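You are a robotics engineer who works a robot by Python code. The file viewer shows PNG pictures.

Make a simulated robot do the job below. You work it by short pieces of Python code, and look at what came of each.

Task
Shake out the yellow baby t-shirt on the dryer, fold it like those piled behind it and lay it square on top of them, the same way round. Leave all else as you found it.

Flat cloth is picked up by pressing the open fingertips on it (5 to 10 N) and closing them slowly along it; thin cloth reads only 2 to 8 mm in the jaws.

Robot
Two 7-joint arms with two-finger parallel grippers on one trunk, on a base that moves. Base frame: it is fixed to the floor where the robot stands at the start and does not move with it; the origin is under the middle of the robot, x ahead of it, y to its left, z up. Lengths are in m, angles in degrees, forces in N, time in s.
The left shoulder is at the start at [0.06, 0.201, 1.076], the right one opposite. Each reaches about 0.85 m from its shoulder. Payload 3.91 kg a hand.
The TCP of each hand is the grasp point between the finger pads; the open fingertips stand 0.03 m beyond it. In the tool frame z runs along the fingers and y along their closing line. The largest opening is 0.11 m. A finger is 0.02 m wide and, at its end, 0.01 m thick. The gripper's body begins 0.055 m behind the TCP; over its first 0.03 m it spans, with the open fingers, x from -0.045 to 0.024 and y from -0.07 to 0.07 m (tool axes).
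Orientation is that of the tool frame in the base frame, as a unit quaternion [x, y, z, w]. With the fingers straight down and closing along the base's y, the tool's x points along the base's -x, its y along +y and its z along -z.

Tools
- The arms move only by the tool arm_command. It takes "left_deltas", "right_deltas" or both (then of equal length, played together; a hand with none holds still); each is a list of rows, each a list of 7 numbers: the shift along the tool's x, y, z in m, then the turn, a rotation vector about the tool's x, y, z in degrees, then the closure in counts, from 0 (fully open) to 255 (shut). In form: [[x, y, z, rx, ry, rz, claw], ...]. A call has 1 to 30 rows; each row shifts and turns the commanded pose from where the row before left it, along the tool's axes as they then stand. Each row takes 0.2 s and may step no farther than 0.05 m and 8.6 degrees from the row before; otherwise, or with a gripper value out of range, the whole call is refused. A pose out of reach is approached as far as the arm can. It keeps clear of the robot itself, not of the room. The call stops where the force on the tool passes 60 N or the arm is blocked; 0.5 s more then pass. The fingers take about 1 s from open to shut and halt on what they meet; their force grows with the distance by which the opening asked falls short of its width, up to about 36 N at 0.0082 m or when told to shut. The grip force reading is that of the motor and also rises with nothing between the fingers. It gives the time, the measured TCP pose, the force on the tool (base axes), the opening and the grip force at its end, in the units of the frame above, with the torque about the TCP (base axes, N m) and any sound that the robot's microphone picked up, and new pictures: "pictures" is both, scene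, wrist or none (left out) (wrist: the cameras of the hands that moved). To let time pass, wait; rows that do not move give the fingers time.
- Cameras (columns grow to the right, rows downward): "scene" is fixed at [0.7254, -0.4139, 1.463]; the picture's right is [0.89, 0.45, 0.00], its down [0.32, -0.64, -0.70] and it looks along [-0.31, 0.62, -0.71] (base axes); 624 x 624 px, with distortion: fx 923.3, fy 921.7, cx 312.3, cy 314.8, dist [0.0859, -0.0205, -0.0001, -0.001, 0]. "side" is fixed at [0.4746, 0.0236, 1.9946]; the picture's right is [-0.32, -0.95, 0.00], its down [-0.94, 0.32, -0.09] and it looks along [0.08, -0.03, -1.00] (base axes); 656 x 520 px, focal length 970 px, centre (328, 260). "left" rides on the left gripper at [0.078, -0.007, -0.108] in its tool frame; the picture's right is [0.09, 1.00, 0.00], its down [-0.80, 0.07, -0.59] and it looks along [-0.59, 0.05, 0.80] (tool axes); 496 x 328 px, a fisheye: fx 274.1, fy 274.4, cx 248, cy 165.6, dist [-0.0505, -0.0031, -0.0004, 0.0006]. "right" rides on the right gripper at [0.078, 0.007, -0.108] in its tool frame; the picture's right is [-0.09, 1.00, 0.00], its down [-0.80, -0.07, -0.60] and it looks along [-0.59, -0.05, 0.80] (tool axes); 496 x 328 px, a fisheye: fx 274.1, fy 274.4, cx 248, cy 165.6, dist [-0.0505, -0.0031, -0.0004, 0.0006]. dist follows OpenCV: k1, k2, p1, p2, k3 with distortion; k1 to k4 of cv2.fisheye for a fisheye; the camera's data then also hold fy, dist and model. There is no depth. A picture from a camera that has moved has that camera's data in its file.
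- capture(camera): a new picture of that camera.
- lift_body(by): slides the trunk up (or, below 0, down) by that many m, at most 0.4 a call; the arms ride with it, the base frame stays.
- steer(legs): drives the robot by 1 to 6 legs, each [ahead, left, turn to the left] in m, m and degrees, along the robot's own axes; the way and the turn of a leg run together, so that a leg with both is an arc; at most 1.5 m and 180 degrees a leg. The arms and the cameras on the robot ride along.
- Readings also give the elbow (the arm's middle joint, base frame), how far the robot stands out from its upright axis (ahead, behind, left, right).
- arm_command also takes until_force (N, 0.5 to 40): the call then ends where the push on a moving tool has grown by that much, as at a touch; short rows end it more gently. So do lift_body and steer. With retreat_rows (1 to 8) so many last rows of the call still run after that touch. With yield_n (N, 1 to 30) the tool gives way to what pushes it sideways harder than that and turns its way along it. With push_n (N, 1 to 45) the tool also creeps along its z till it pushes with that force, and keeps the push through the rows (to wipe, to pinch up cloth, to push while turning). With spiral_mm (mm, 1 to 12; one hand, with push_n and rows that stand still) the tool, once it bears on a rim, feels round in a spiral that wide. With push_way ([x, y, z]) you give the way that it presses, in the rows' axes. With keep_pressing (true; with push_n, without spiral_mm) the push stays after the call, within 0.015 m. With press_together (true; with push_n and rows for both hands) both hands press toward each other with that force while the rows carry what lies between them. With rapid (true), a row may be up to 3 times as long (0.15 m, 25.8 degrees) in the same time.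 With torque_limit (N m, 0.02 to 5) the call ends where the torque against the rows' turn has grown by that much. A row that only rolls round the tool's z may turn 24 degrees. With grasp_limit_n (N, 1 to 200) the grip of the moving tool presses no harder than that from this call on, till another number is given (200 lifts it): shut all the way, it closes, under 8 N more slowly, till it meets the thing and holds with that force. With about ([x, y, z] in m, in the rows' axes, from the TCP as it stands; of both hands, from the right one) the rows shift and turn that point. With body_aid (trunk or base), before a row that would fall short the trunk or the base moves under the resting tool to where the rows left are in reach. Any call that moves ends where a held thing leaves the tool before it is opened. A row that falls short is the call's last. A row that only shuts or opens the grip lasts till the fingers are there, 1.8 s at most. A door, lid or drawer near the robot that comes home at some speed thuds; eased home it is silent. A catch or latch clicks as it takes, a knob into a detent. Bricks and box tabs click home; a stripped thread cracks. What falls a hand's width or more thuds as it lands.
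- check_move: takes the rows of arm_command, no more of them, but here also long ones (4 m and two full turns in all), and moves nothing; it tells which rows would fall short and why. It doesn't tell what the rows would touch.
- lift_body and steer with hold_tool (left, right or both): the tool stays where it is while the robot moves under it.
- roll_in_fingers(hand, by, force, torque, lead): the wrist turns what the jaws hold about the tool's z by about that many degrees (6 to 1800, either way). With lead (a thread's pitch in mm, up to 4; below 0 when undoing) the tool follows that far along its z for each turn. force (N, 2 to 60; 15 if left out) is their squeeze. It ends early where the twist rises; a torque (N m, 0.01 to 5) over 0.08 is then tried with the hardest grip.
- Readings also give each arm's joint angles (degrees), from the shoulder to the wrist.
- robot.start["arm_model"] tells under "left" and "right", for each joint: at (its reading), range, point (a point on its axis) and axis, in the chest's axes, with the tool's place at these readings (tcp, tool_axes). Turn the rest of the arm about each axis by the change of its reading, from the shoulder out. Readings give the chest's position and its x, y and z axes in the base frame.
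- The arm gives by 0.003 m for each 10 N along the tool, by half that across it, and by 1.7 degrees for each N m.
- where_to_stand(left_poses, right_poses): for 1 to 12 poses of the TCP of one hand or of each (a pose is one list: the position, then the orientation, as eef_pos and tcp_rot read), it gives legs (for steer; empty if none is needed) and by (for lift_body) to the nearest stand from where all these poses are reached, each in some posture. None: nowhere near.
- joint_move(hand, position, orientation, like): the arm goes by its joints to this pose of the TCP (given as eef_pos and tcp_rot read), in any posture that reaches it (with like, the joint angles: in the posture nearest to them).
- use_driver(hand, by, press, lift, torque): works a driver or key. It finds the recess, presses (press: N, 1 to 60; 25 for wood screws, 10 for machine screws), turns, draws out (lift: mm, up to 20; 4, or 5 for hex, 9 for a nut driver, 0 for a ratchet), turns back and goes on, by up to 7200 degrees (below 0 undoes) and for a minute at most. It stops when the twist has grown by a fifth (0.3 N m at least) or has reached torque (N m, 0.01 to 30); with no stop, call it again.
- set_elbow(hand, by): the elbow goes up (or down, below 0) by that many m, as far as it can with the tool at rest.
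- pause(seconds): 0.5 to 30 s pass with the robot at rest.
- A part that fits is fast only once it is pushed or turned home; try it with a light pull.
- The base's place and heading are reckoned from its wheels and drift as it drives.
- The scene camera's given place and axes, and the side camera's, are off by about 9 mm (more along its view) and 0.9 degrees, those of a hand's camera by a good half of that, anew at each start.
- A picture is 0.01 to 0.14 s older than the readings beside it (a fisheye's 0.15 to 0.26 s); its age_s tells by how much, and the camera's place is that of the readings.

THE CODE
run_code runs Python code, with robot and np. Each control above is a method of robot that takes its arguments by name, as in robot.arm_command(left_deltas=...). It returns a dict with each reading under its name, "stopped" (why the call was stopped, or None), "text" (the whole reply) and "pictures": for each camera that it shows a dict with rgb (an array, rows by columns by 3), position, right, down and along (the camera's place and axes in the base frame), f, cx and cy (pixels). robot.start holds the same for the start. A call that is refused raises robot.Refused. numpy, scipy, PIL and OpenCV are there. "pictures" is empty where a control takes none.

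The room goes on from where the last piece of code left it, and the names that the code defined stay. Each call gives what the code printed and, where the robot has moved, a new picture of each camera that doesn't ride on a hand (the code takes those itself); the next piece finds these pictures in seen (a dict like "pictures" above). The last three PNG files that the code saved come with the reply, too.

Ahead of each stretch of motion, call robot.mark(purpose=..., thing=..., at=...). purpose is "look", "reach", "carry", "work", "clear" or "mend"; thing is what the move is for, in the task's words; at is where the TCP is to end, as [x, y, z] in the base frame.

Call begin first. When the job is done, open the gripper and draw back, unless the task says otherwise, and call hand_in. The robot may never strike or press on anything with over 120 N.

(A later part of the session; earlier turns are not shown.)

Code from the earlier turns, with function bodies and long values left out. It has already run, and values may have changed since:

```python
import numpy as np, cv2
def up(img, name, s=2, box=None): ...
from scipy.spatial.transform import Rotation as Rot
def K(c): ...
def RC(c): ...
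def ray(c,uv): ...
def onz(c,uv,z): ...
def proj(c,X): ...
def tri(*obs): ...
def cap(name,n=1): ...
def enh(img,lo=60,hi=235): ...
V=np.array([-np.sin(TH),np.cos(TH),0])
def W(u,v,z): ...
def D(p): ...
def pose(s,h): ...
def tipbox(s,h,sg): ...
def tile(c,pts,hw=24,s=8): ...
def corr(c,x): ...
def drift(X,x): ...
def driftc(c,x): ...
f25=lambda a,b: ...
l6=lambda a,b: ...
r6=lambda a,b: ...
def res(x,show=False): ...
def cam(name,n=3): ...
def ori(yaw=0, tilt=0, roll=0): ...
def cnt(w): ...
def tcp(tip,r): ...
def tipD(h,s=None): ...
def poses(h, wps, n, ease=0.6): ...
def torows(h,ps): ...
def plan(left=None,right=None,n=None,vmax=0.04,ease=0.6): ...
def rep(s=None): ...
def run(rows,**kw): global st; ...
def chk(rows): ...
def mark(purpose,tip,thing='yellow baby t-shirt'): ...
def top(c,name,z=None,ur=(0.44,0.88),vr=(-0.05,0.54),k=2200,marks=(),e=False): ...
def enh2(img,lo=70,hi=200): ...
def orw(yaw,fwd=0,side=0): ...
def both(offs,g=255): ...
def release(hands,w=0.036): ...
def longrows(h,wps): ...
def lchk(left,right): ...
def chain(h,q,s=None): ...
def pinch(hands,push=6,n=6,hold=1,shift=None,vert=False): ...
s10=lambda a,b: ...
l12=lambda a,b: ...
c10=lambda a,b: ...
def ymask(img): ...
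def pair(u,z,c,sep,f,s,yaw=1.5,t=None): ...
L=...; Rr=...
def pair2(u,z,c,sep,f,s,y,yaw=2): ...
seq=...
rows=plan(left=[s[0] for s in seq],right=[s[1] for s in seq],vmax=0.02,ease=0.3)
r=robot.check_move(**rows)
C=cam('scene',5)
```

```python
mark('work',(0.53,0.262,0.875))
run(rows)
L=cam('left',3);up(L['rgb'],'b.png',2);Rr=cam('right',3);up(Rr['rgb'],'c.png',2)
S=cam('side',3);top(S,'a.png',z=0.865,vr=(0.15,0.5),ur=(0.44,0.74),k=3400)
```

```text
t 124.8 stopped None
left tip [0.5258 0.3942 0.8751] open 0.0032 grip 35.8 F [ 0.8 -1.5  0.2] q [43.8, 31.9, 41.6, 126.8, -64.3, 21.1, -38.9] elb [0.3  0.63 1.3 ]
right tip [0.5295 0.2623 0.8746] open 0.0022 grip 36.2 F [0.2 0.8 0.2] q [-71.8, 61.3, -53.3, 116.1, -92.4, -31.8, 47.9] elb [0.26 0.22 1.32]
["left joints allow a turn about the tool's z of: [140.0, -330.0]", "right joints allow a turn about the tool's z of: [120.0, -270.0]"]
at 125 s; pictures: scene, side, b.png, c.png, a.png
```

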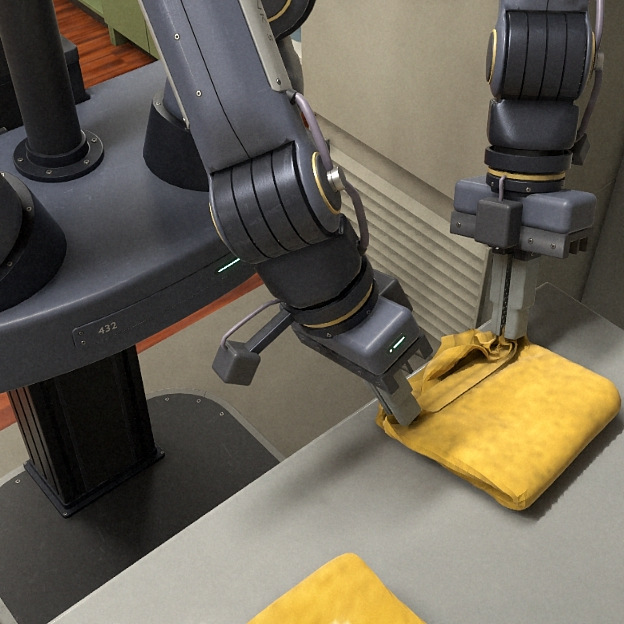

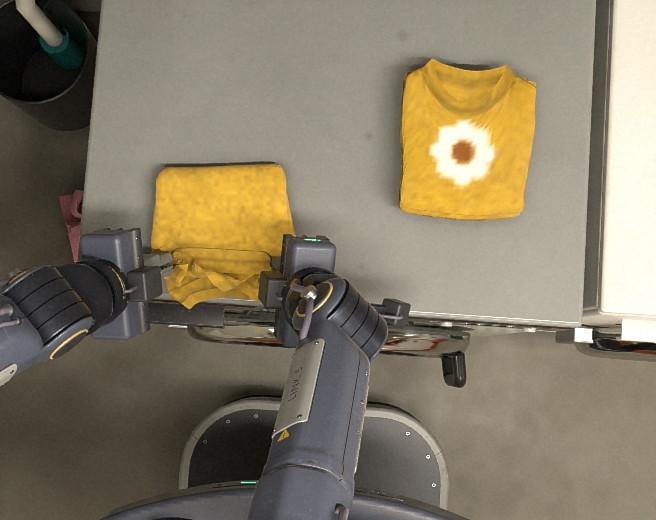

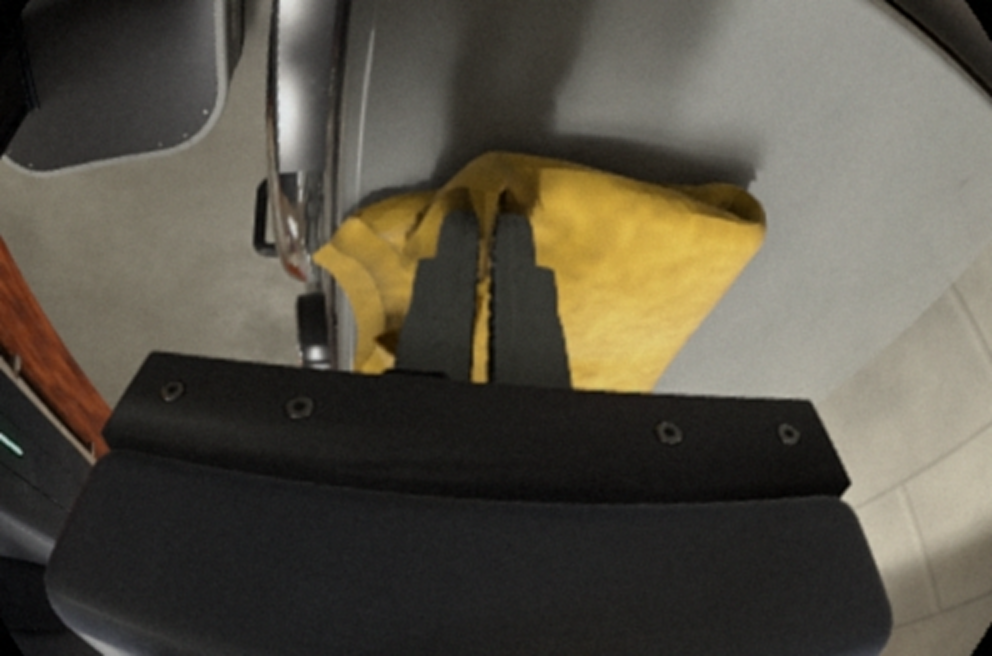

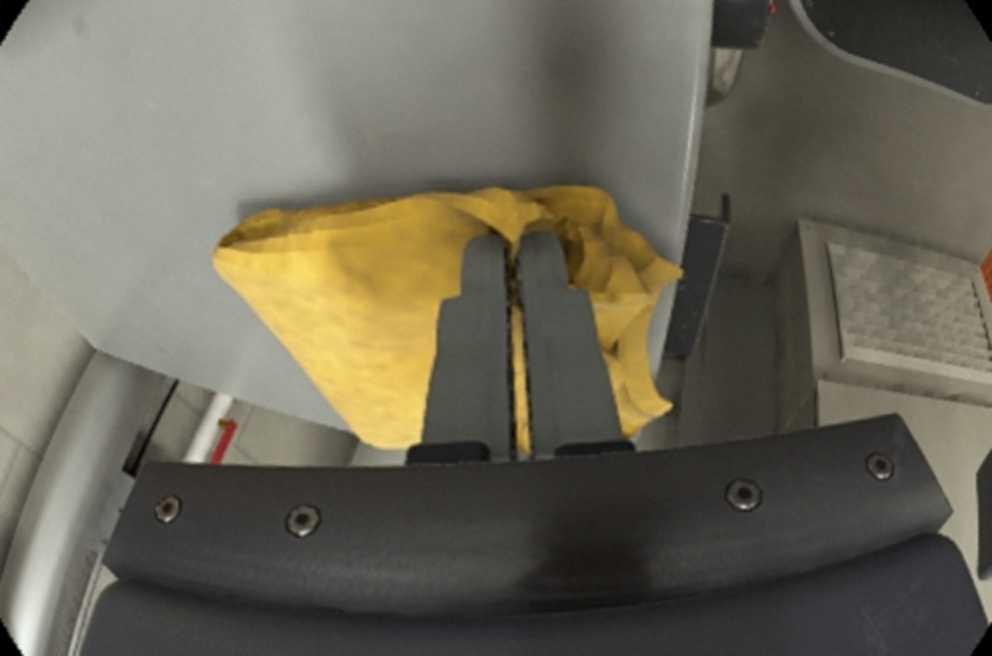

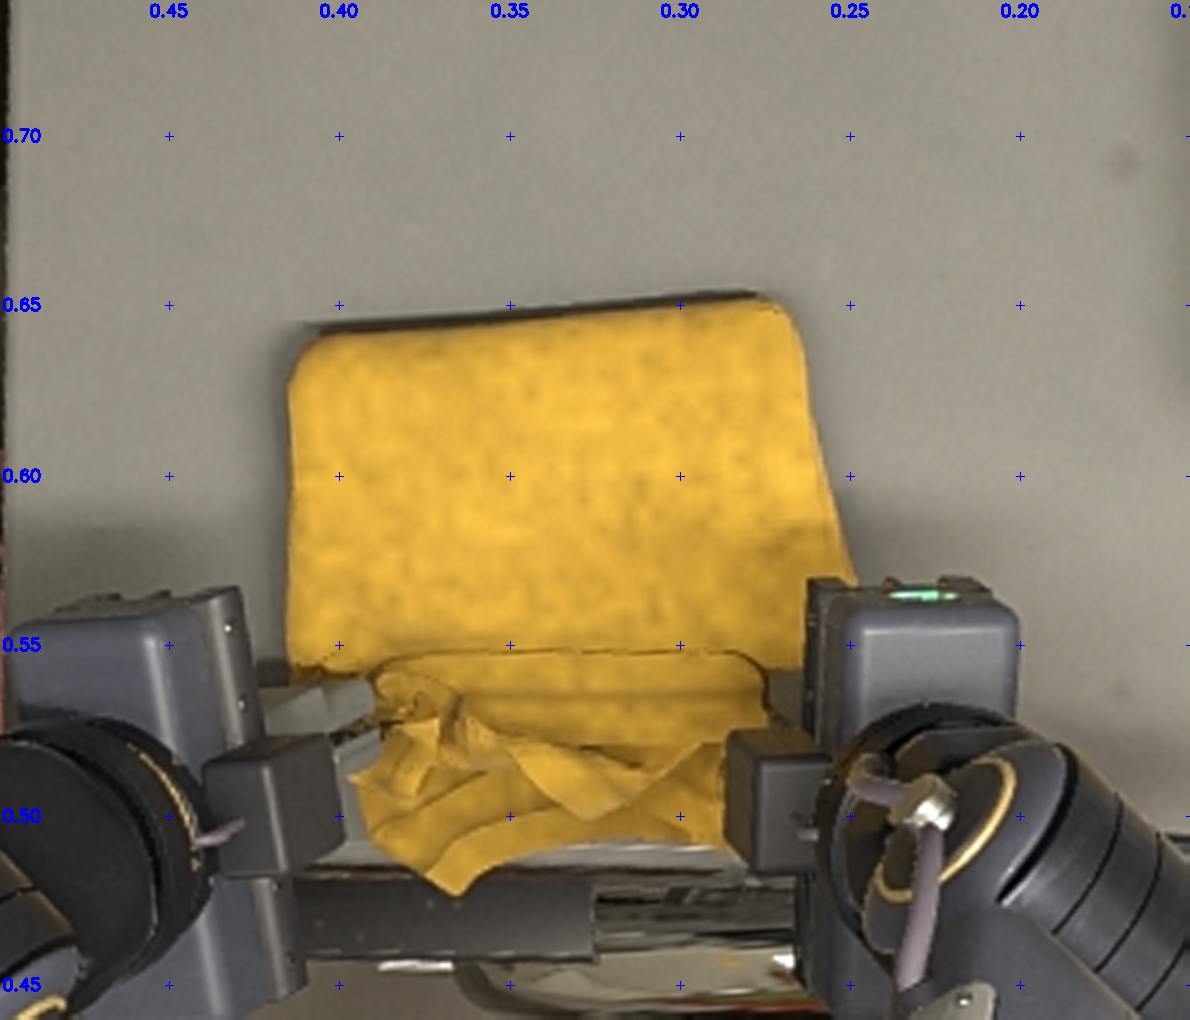

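```python
C=cam('scene',6);up(C['rgb'],'a.png',6.5,(365,310,555,480))
L=cam('left',6);up(L['rgb'],'b.png',6,(145,60,345,200));Rr=cam('right',6);up(Rr['rgb'],'c.png',6,(180,80,360,230))
```

```text
at 125 s; pictures: a.png, b.png, c.png
```

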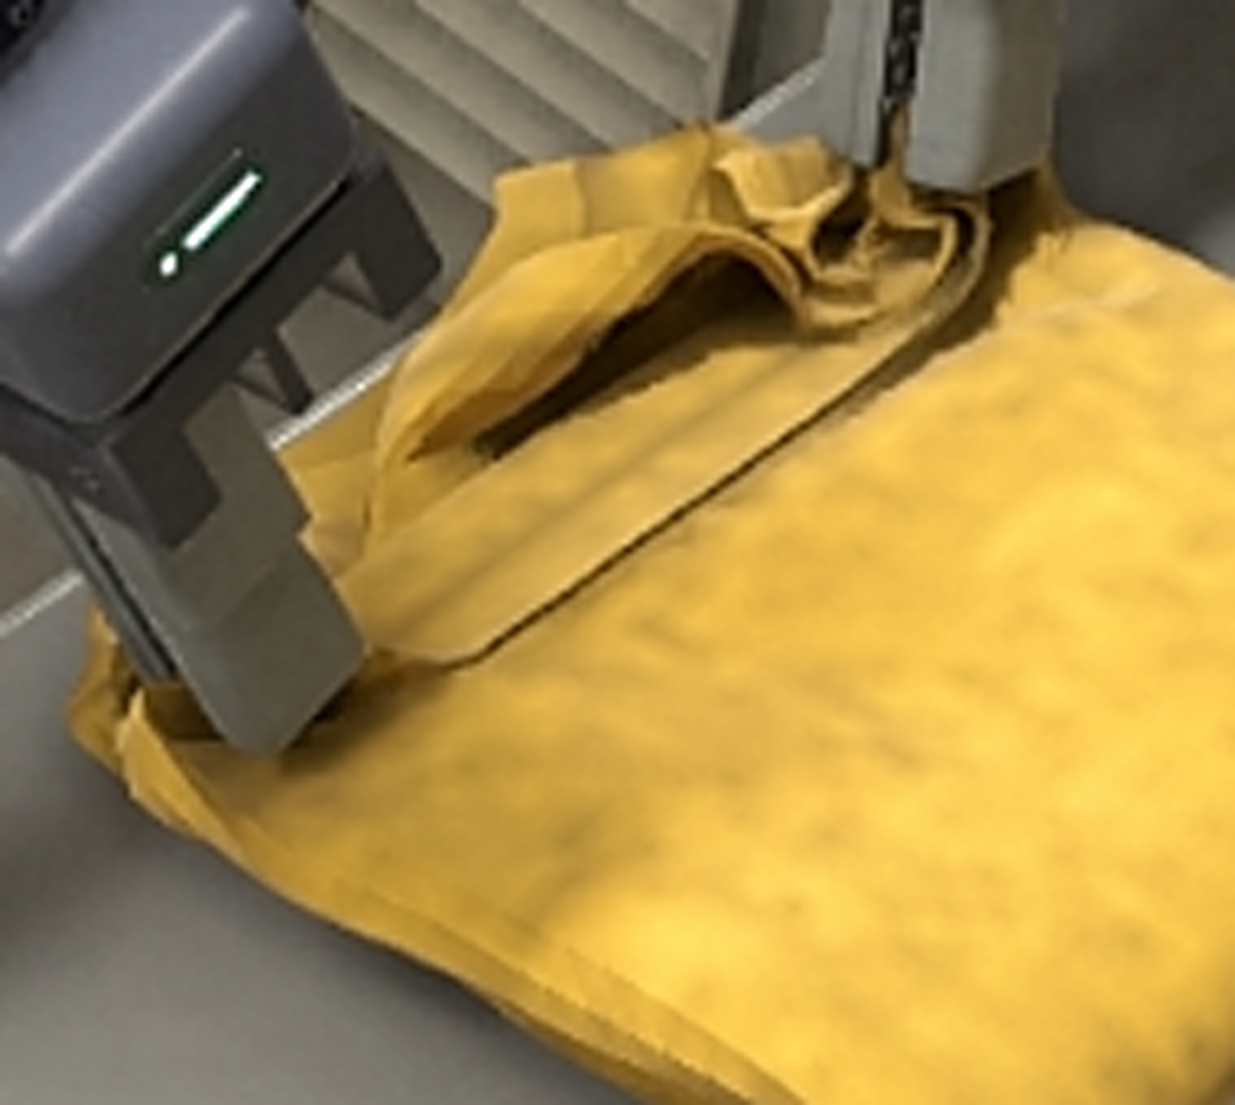

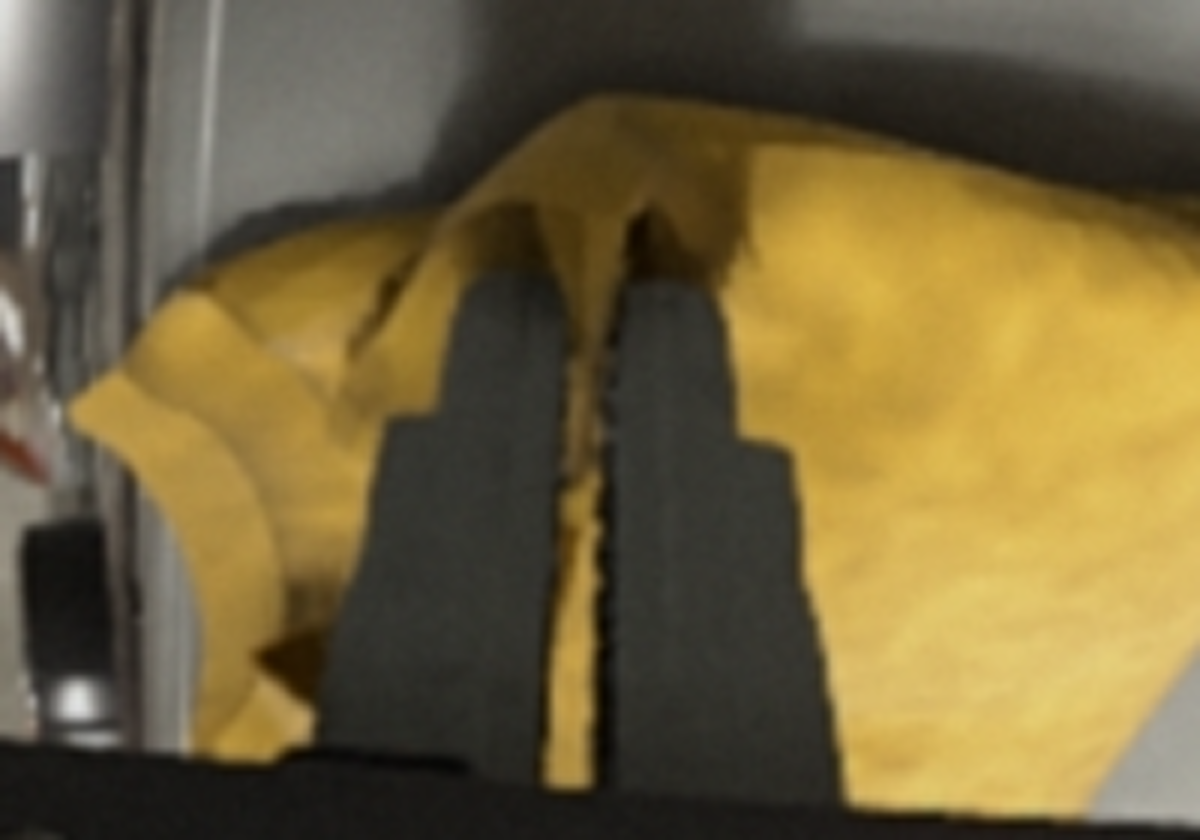

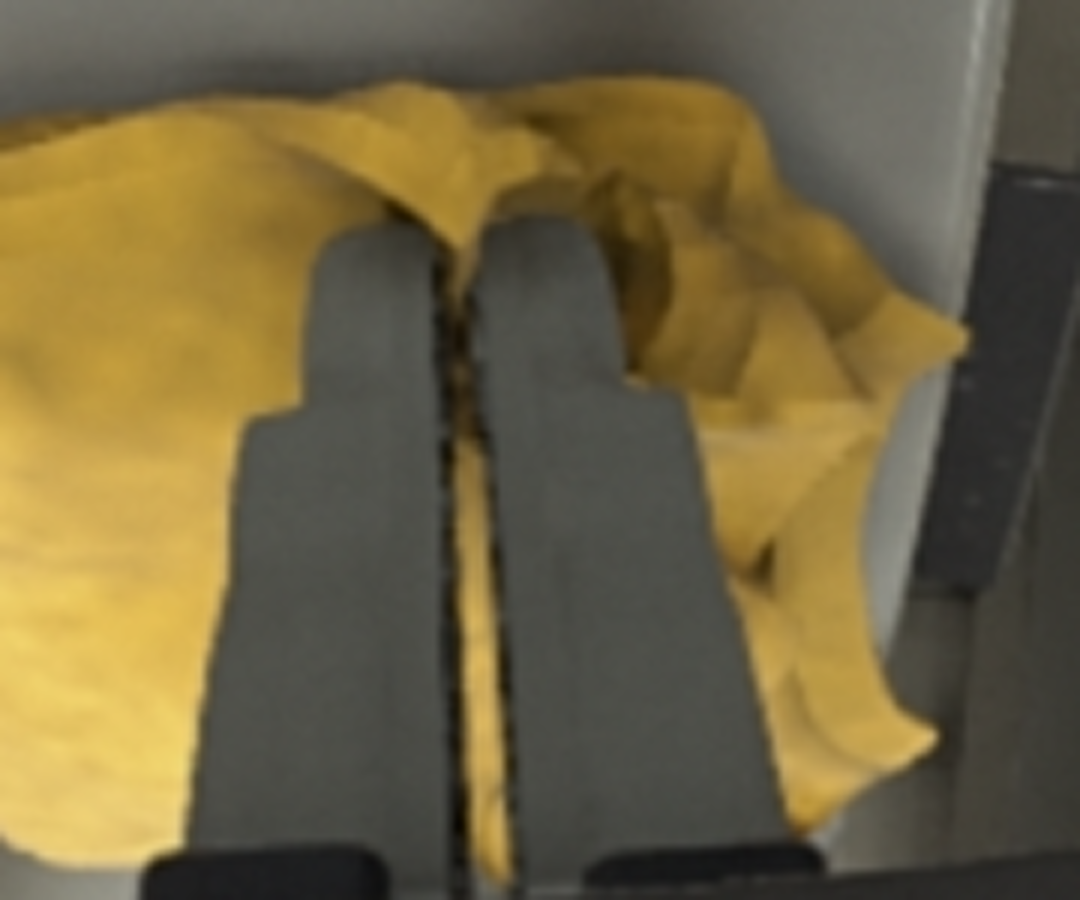

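```python
mark('clear',(0.495,0.255,0.91))
release(['left','right'],0.024)
g=cnt(0.024)
seq=[pair2(0.508,0.879,0.3285,0.128,18,18,88),pair2(0.49,0.912,0.3285,0.15,16,18,88)]
rows=plan(left=[s[0][:2]+(g,) for s in seq],right=[s[1][:2]+(g,) for s in seq],vmax=0.018)
r=robot.check_move(**rows);print(len(rows['left_deltas']),r['text'])
if 'every row is in reach' in r['text']:
    run(rows)
    C=cam('scene',5);up(C['rgb'],'b.png',4.6,(360,300,624,530))
    Rr=cam('right',3);L=cam('left',3);up(np.vstack([L['rgb'][20:200],Rr['rgb'][40:230]]),'c.png',2.5)
    S=cam('side',3);top(S,'a.png',z=0.865,vr=(0.15,0.5),ur=(0.44,0.74),k=3400)
```

```text
t 125.5 stopped None
left tip [0.5264 0.3945 0.8753] open 0.0242 grip 0.0 F [ 0.6 -0.2  0. ] q [43.7, 31.8, 41.5, 126.7, -64.4, 21.0, -38.7] elb [0.3  0.63 1.3 ]
right tip [0.5298 0.2622 0.8749] open 0.0242 grip 0.1 F [-0.2 -0.4  0. ] q [-71.9, 61.3, -53.4, 116.0, -92.8, -31.9, 48.3] elb [0.26 0.22 1.32]
["left joints allow a turn about the tool's z of: [140.0, -330.0]", "right joints allow a turn about the tool's z of: [120.0, -270.0]"]
5 every row is in reach
t 127.0 stopped None
left tip [0.4876 0.404  0.911 ] open 0.0244 grip 0.0 F [ 0.3  0.  -0.3] q [57.7, 23.3, 56.2, 131.5, -48.4, 25.9, -52.9] elb [0.24 0.63 1.33]
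right tip [0.4919 0.2531 0.9111] open 0.0242 grip 0.1 F [-0.1 -0.4  0. ] q [-79.7, 54.2, -58.3, 122.0, -101.9, -33.0, 56.1] elb [0.21 0.2  1.35]
["left joints allow a turn about the tool's z of: [140.0, -330.0]", "right joints allow a turn about the tool's z of: [110.0, -280.0]"]
at 127 s; pictures: scene, side, b.png, c.png, a.png
```

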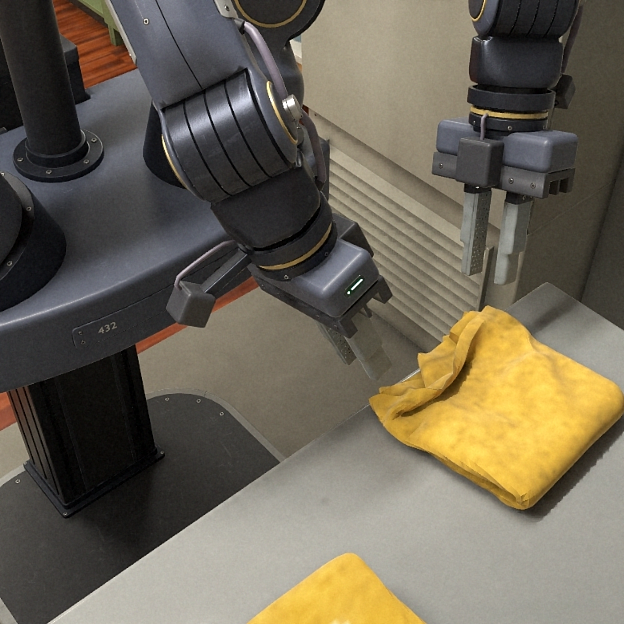

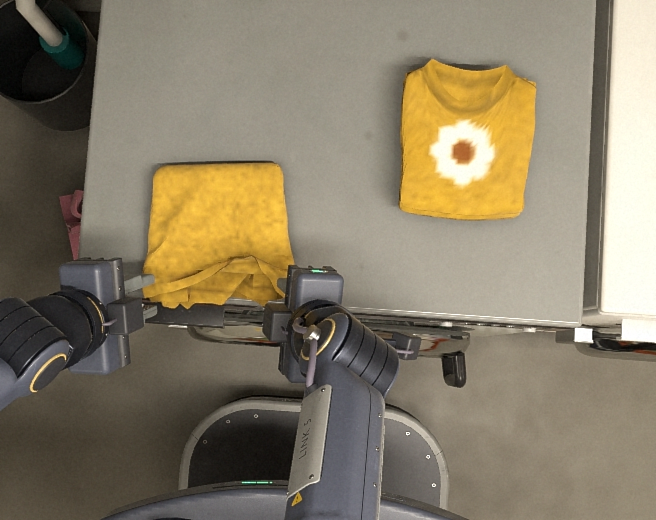

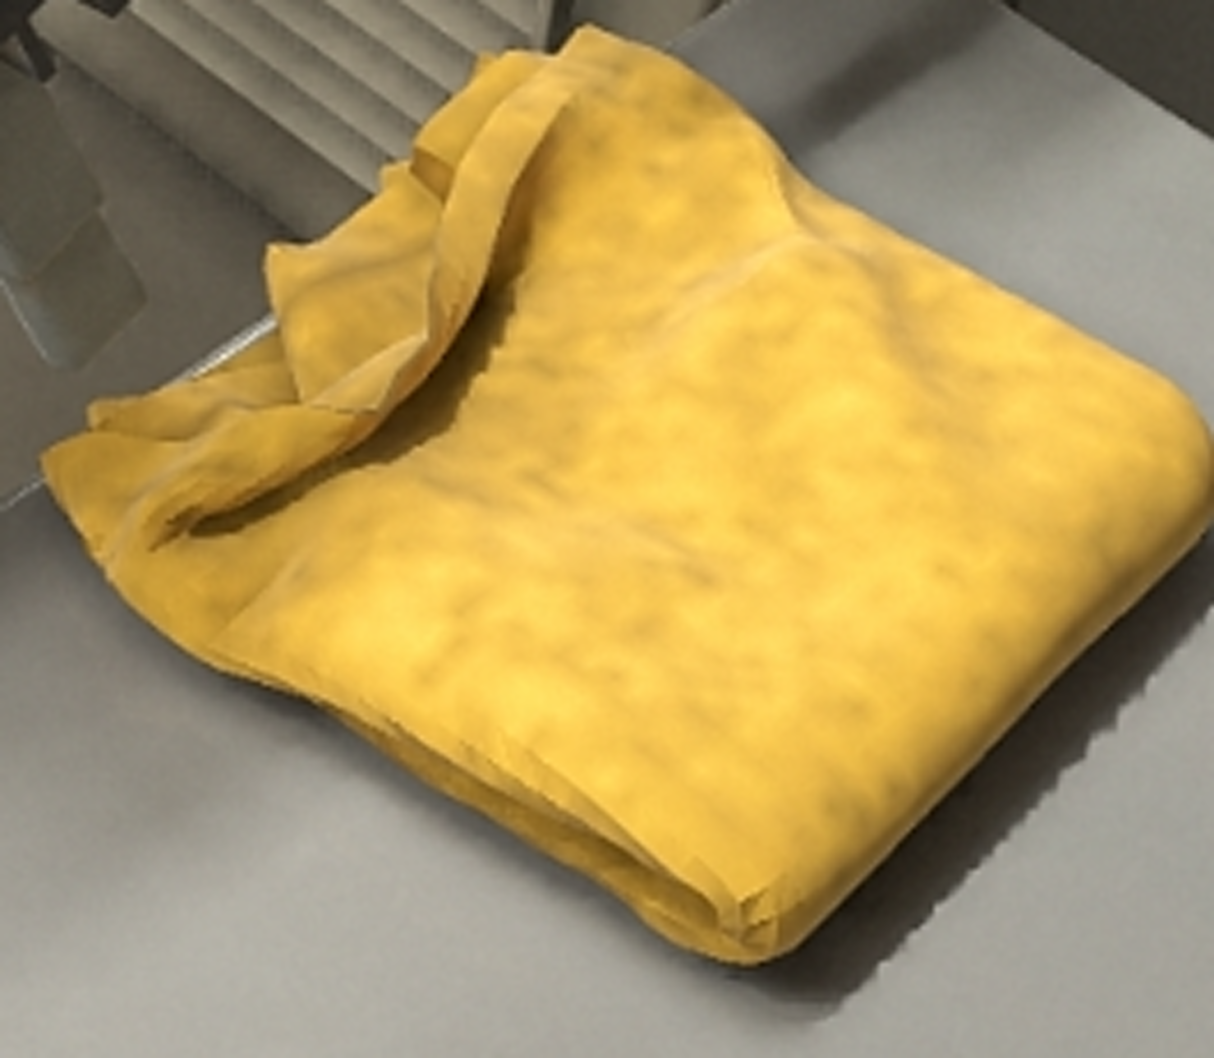

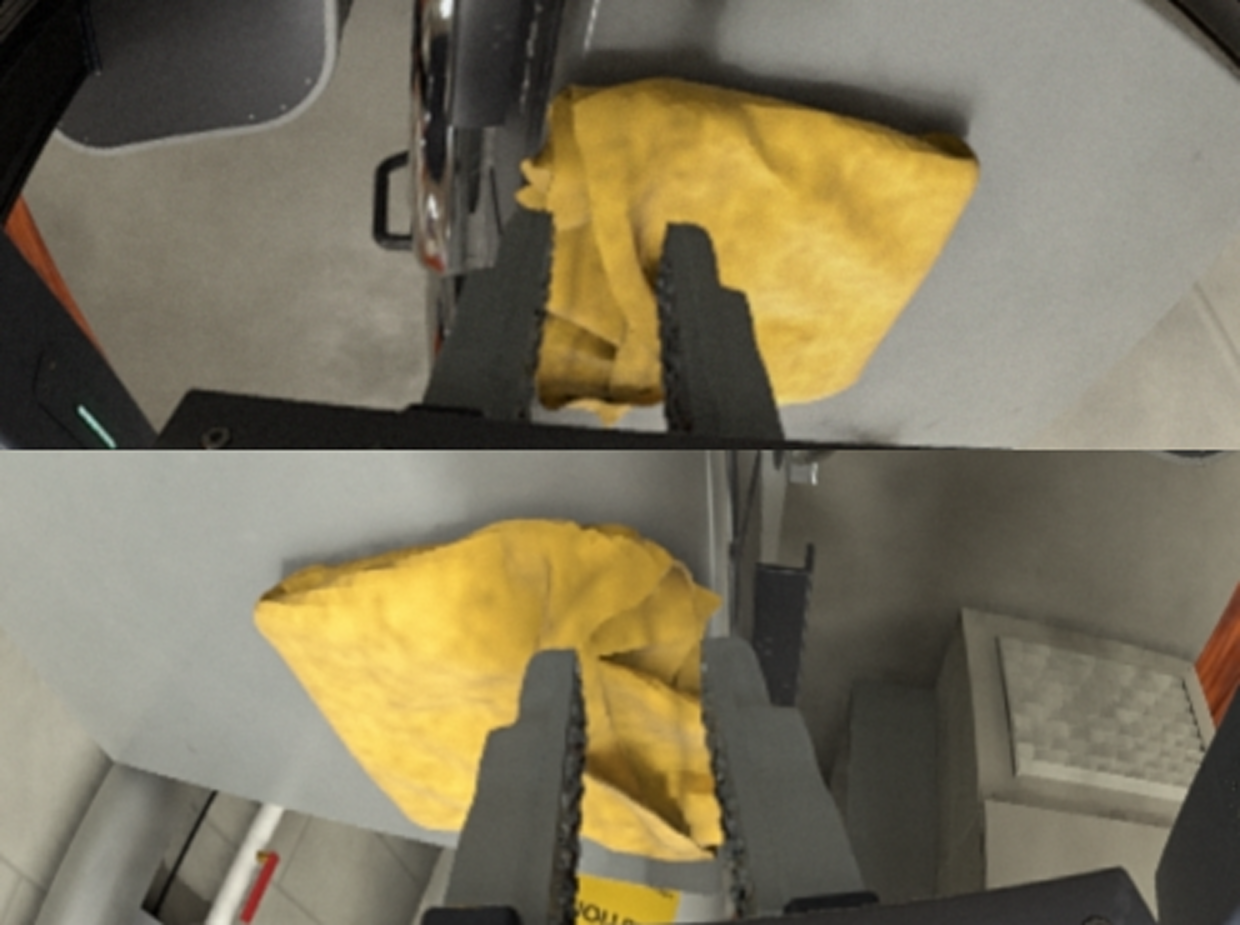

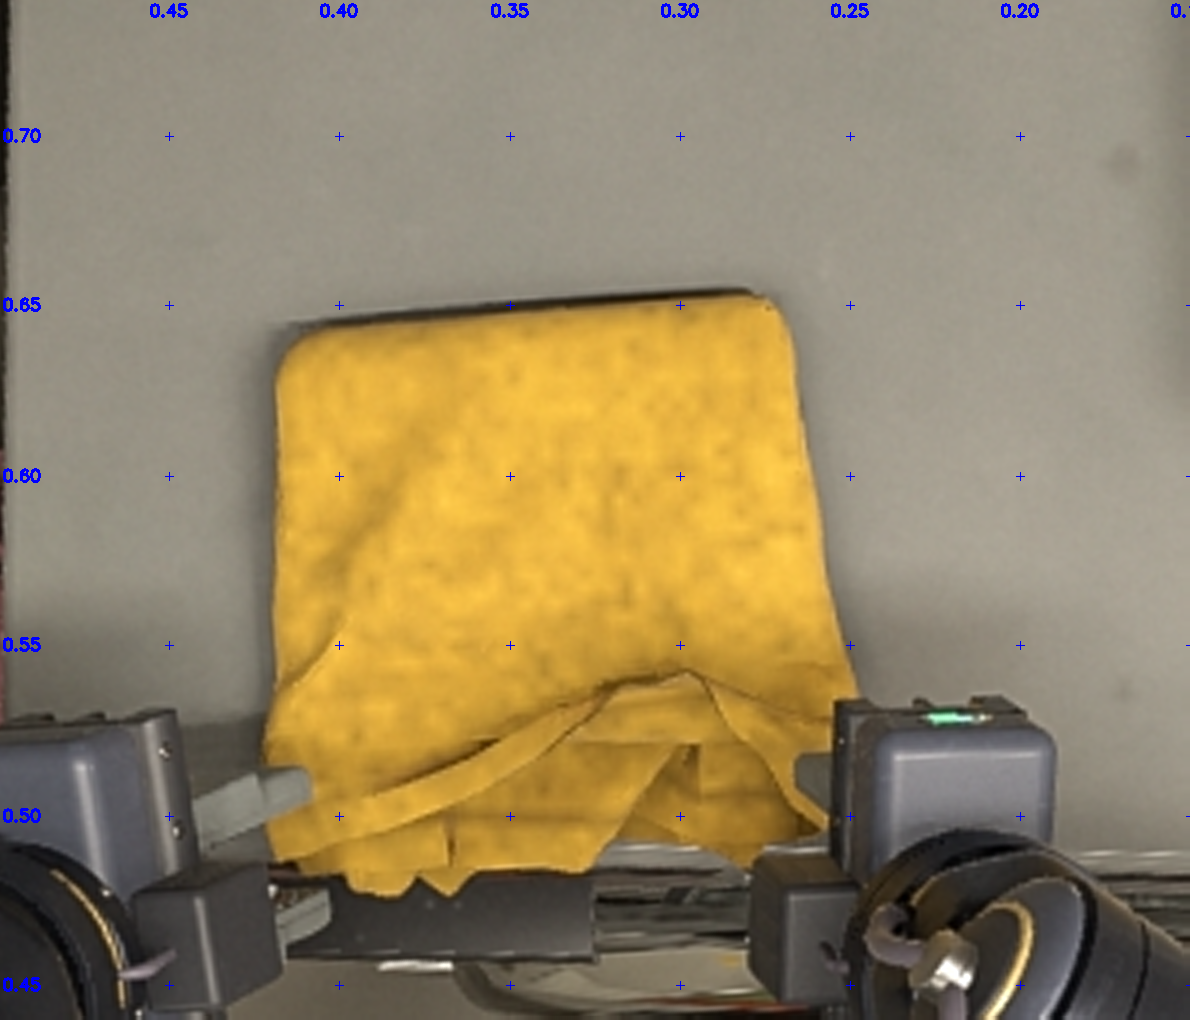

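```python
def pair3(u,v,z,yaw,f,s=16,sep=0.096,g=255,t=None):
    d=np.array([-np.sin(np.radians(yaw)),np.cos(np.radians(yaw))])*sep/2
    Rz=Rot.from_euler('z',yaw,degrees=True); Rf=Rot.from_rotvec(np.radians(-f)*V)
    a=((u+d[0],v+d[1],z),Rz*Rf*ori(-90,s),g); b=((u-d[0],v-d[1],z),Rz*Rf*ori(90,s),g)
    return (a+(t,),b+(t,)) if t else (a,b)
seq=[pair3(0.57,0.338,0.925,4,0,sep=0.12),pair3(0.638,0.3415,0.90,5.5,-20),pair3(0.638,0.3415,0.86,5.5,-20),pair3(0.625,0.34,0.857,5.5,-20),pair3(0.60,0.335,0.95,4,5),pair3(0.60,0.32,1.10,2,30),
     pair3(0.68,0.2,1.11,0,35),pair3(0.76,0.06,1.08,0,38),pair3(0.69,0.06,1.01,0,42),pair3(0.62,0.06,0.92,0,45),pair3(0.56,0.06,0.93,0,45),pair3(0.50,0.06,1.0,0,30,sep=0.2)]
t=lchk([s[0] for s in seq],[s[1] for s in seq])
S=cam('side',6)
m=ymask(S['rgb'])
for x in (165,180,220,255,270):
    ys=np.where(m[100:300,x])[0]+100; print(x,D(onz(S,(x,ys[0]-0.5),0.868)))
X,e=tri((S,np.array((153,176))),(L,np.array(f25(976,162+50))));print(D(X),e)
X,e=tri((S,np.array((282,169))),(Rr,np.array(f25(257,612-450+100))));print(D(X),e)
```

```text
every row is in reach
165 [0.6433 0.4051 0.868 ]
180 [0.6454 0.3877 0.868 ]
220 [0.6492 0.341  0.868 ]
255 [0.6527 0.3002 0.868 ]
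270 [0.6536 0.2827 0.868 ]
[0.6275 0.4166 0.8784] [array([-0.4, -0.4]), array([-0.6,  0.2])]
[0.6427 0.2687 0.8782] [array([-1.1,  0.7]), array([-1.3, -0.9])]
at 127 s; pictures: scene, side
```

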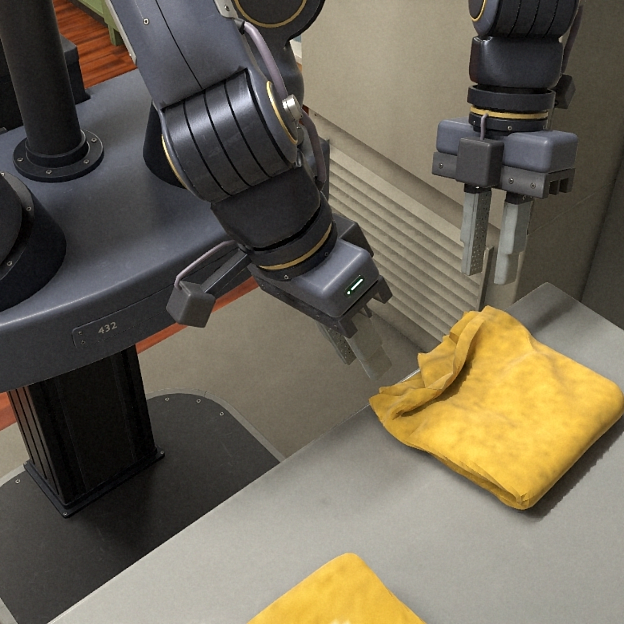

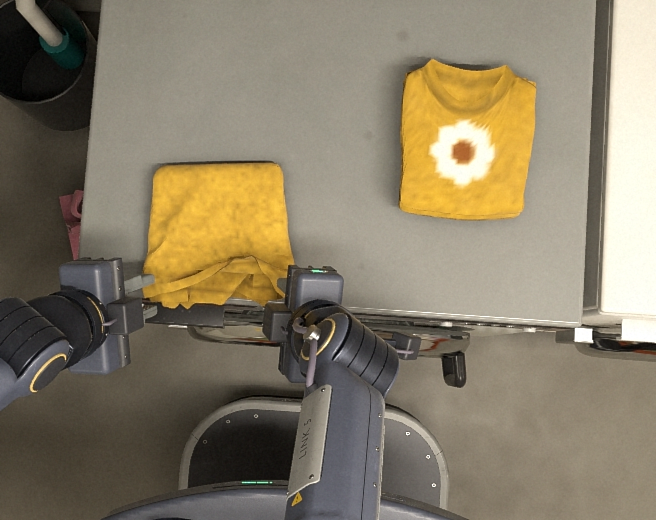

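```python
rep()
g=cnt(0.042)
seq=[pair3(0.565,0.337,0.925,4,0,sep=0.125,g=cnt(0.034)),pair3(0.634,0.3415,0.903,5.2,-18,sep=0.098,g=g),pair3(0.641,0.342,0.865,5.2,-20,g=g)]
rows=plan(left=[s[0] for s in seq],right=[s[1] for s in seq],vmax=0.03)
r=robot.check_move(**rows);print(len(rows['left_deltas']),r['text'])
if 'every row is in reach' in r['text']:
    mark('reach',(0.645,0.294,0.862))
    run(rows)
    L=cam('left',3);up(L['rgb'],'b.png',2);Rr=cam('right',3);up(Rr['rgb'],'c.png',2)
```

```text
t 127.0 stopped None
left tip [0.4876 0.404  0.911 ] open 0.0244 grip 0.0 F [ 0.3  0.  -0.3] q [57.7, 23.3, 56.2, 131.5, -48.4, 25.9, -52.9] elb [0.24 0.63 1.33]
right tip [0.4919 0.2531 0.9111] open 0.0242 grip 0.1 F [-0.1 -0.4  0. ] q [-79.7, 54.2, -58.3, 122.0, -101.9, -33.0, 56.1] elb [0.21 0.2  1.35]
["left joints allow a turn about the tool's z of: [140.0, -330.0]", "right joints allow a turn about the tool's z of: [110.0, -280.0]"]
10 every row is in reach
t 129.6 stopped None
left tip [0.6366 0.39   0.8653] open 0.0412 grip 0.1 F [ 0.7 -0.2  0.2] q [27.2, 63.6, 45.2, 67.5, -39.7, 82.5, -60.8] elb [0.44 0.59 1.17]
right tip [0.6452 0.2943 0.8647] open 0.0422 grip 0.1 F [-0.  -0.2  0.1] q [-37.4, 85.1, -53.6, 42.3, -125.5, -91.6, 93.8] elb [0.43 0.19 1.17]
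["left joints allow a turn about the tool's z of: [120.0, -280.0]", "right joints allow a turn about the tool's z of: [80.0, -270.0]"]
at 130 s; pictures: scene, side, b.png, c.png
```

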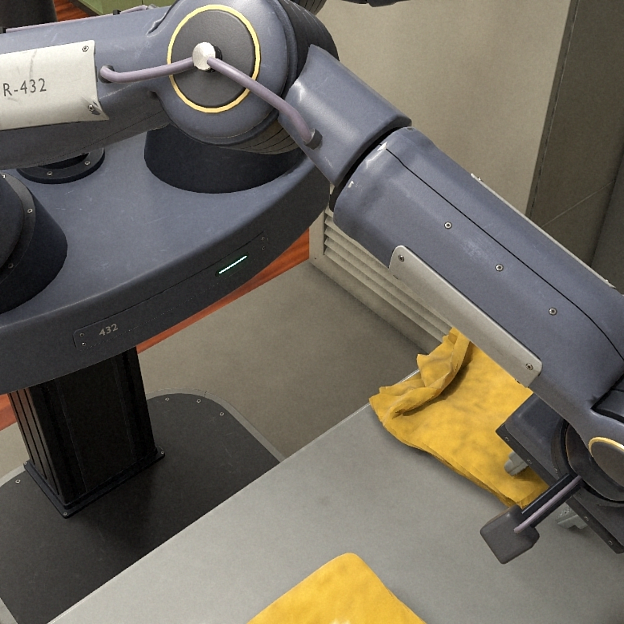

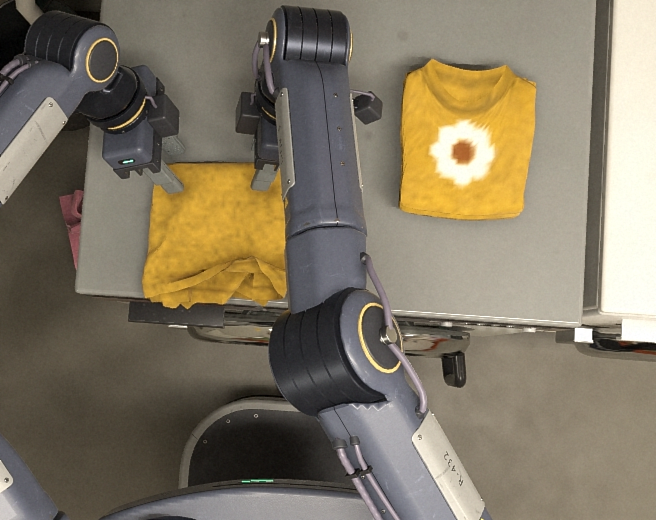

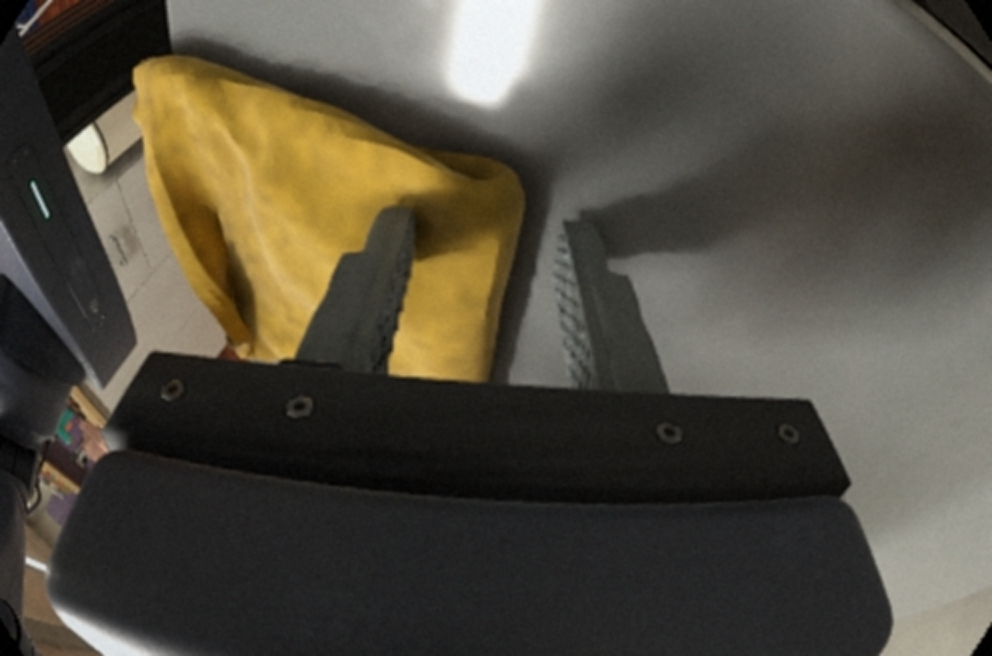

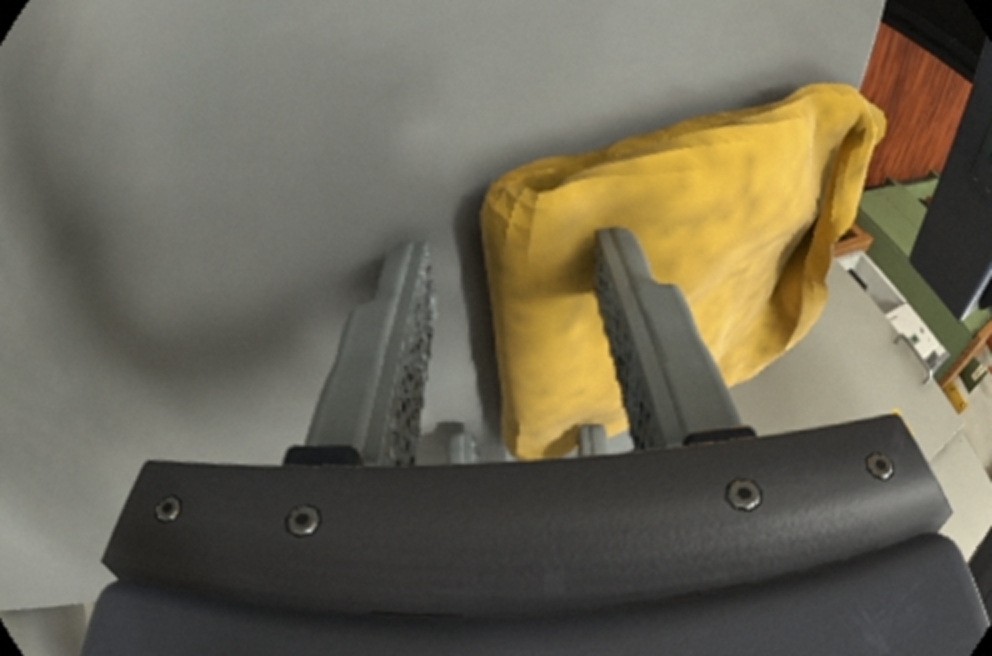

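```python
seq=[pair3(0.628,0.341,0.858,5.2,-20),pair3(0.61,0.338,0.93,4.5,0),pair3(0.59,0.333,1.02,3,20),pair3(0.60,0.31,1.09,2,30),
     pair3(0.68,0.19,1.10,0,35),pair3(0.76,0.06,1.08,0,38),pair3(0.69,0.06,1.01,0,42),pair3(0.62,0.06,0.92,0,45),pair3(0.56,0.06,0.93,0,45),pair3(0.50,0.06,1.0,0,30,sep=0.2)]
t=lchk([s[0] for s in seq],[s[1] for s in seq])
if 'every row is in reach' in t:
    sh=(-0.012,-0.001,-0.005)
    pinch(['left','right'],shift={'left':sh,'right':sh},n=8)
    L=cam('left',3);up(L['rgb'],'b.png',2);Rr=cam('right',3);up(Rr['rgb'],'c.png',2)
```

```text
every row is in reach
t 132.3 stopped None
left tip [0.6242 0.3868 0.859 ] open 0.0084 grip 13.3 F [2.1 0.4 6.7] q [28.3, 62.8, 45.0, 71.3, -39.7, 80.0, -59.9] elb [0.43 0.6  1.17]
right tip [0.6324 0.295  0.8589] open 0.0088 grip 12.9 F [0.8 0.3 5.9] q [-39.5, 84.3, -53.5, 47.3, -125.2, -89.5, 91.7] elb [0.42 0.2  1.18]
["left joints allow a turn about the tool's z of: [120.0, -280.0]", "right joints allow a turn about the tool's z of: [80.0, -270.0]"]
at 132 s; pictures: scene, side, b.png, c.png
```

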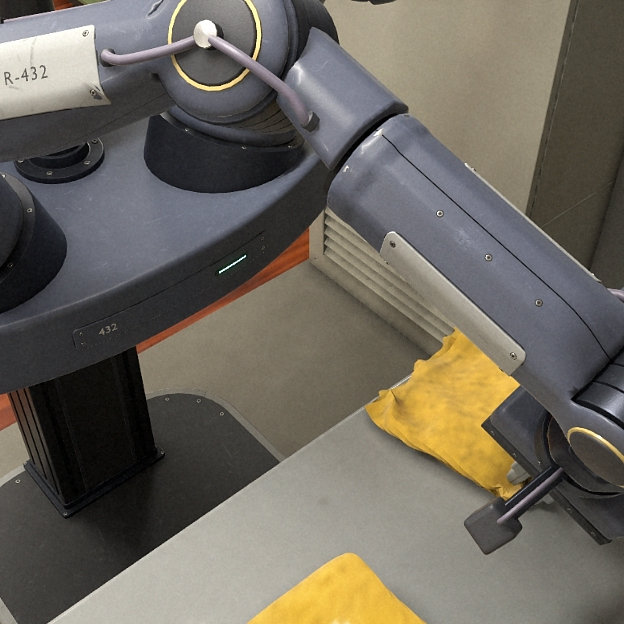

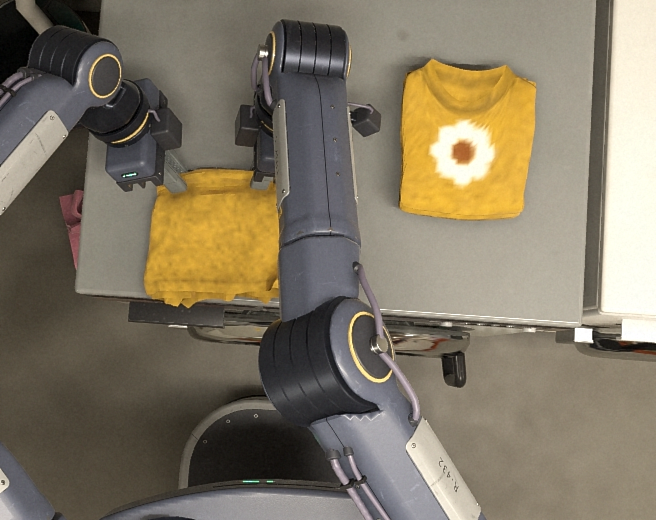

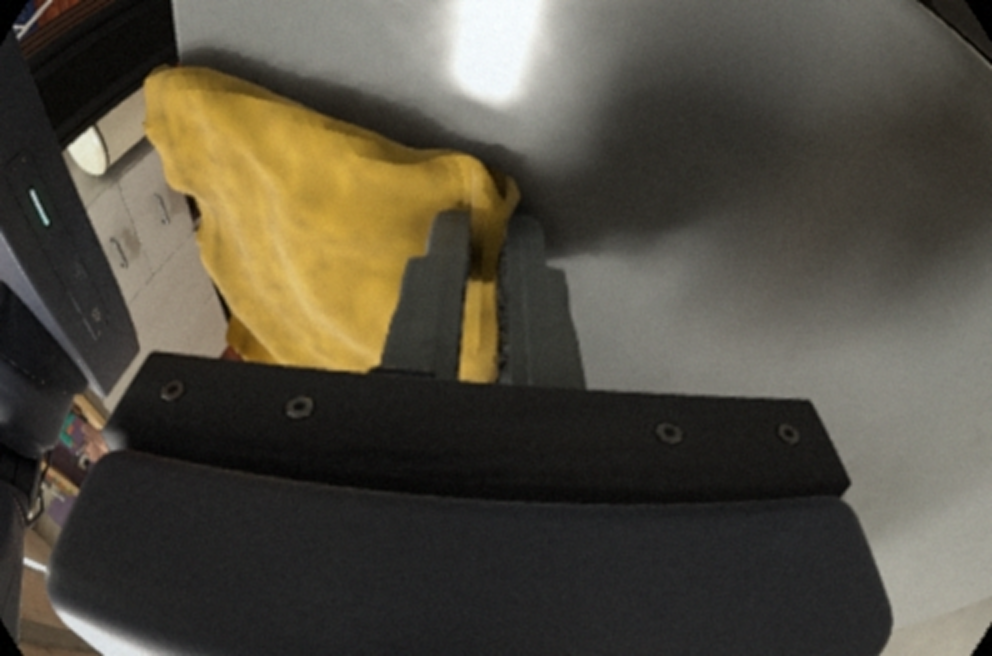

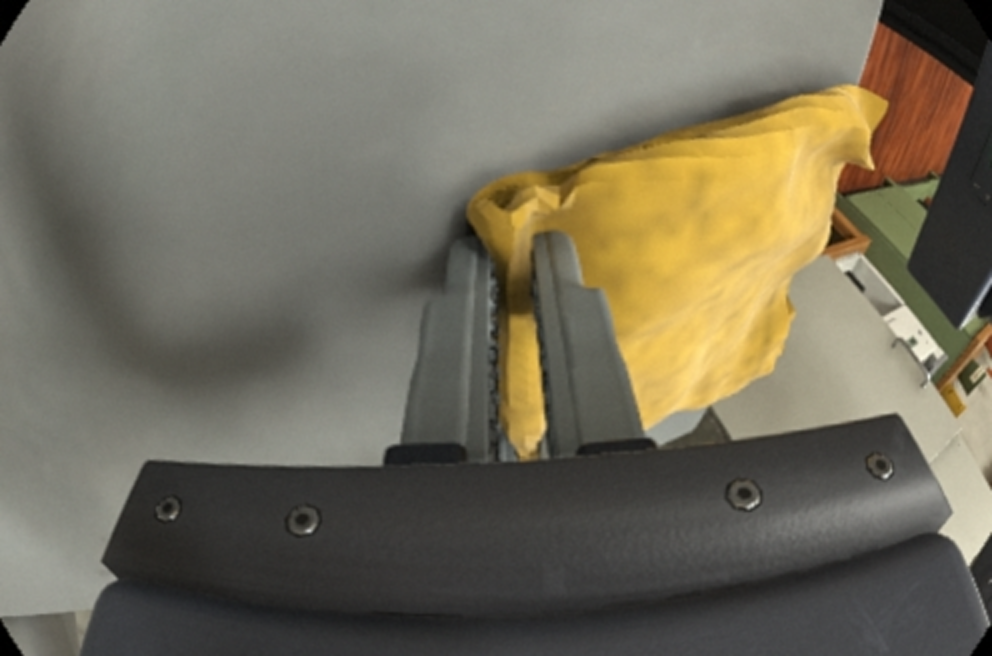

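```python
SEP=0.0925
seq=[pair3(0.624,0.340,0.885,5,-15,sep=SEP),pair3(0.61,0.338,0.94,4.5,0,sep=SEP),pair3(0.60,0.332,1.02,3,18,sep=SEP),pair3(0.615,0.30,1.085,1.5,28,sep=SEP)]
rows=plan(left=[s[0] for s in seq],right=[s[1] for s in seq],vmax=0.025)
r=robot.check_move(**rows);print(len(rows['left_deltas']),r['text'])
if 'every row is in reach' in r['text']:
    mark('carry',(0.615,0.254,1.085))
    run(rows)
    L=cam('left',3);up(L['rgb'],'b.png',2);Rr=cam('right',3);up(Rr['rgb'],'c.png',2)
```

```text
13 every row is in reach
t 135.3 stopped None
left tip [0.6131 0.3455 1.0831] open 0.0076 grip 10.4 F [ 0.5 -0.1 -0.3] q [38.3, 20.7, 63.5, 104.8, -43.2, 47.0, -52.3] elb [0.26 0.59 1.35]
right tip [0.6154 0.2535 1.0832] open 0.0076 grip 8.3 F [ 0.  -0.5 -0.1] q [-80.7, 51.5, -76.1, 95.1, -127.0, -49.5, 73.8] elb [0.21 0.18 1.36]
["left joints allow a turn about the tool's z of: [140.0, -240.0]", "right joints allow a turn about the tool's z of: [110.0, -270.0]"]
at 136 s; pictures: scene, side, b.png, c.png
```

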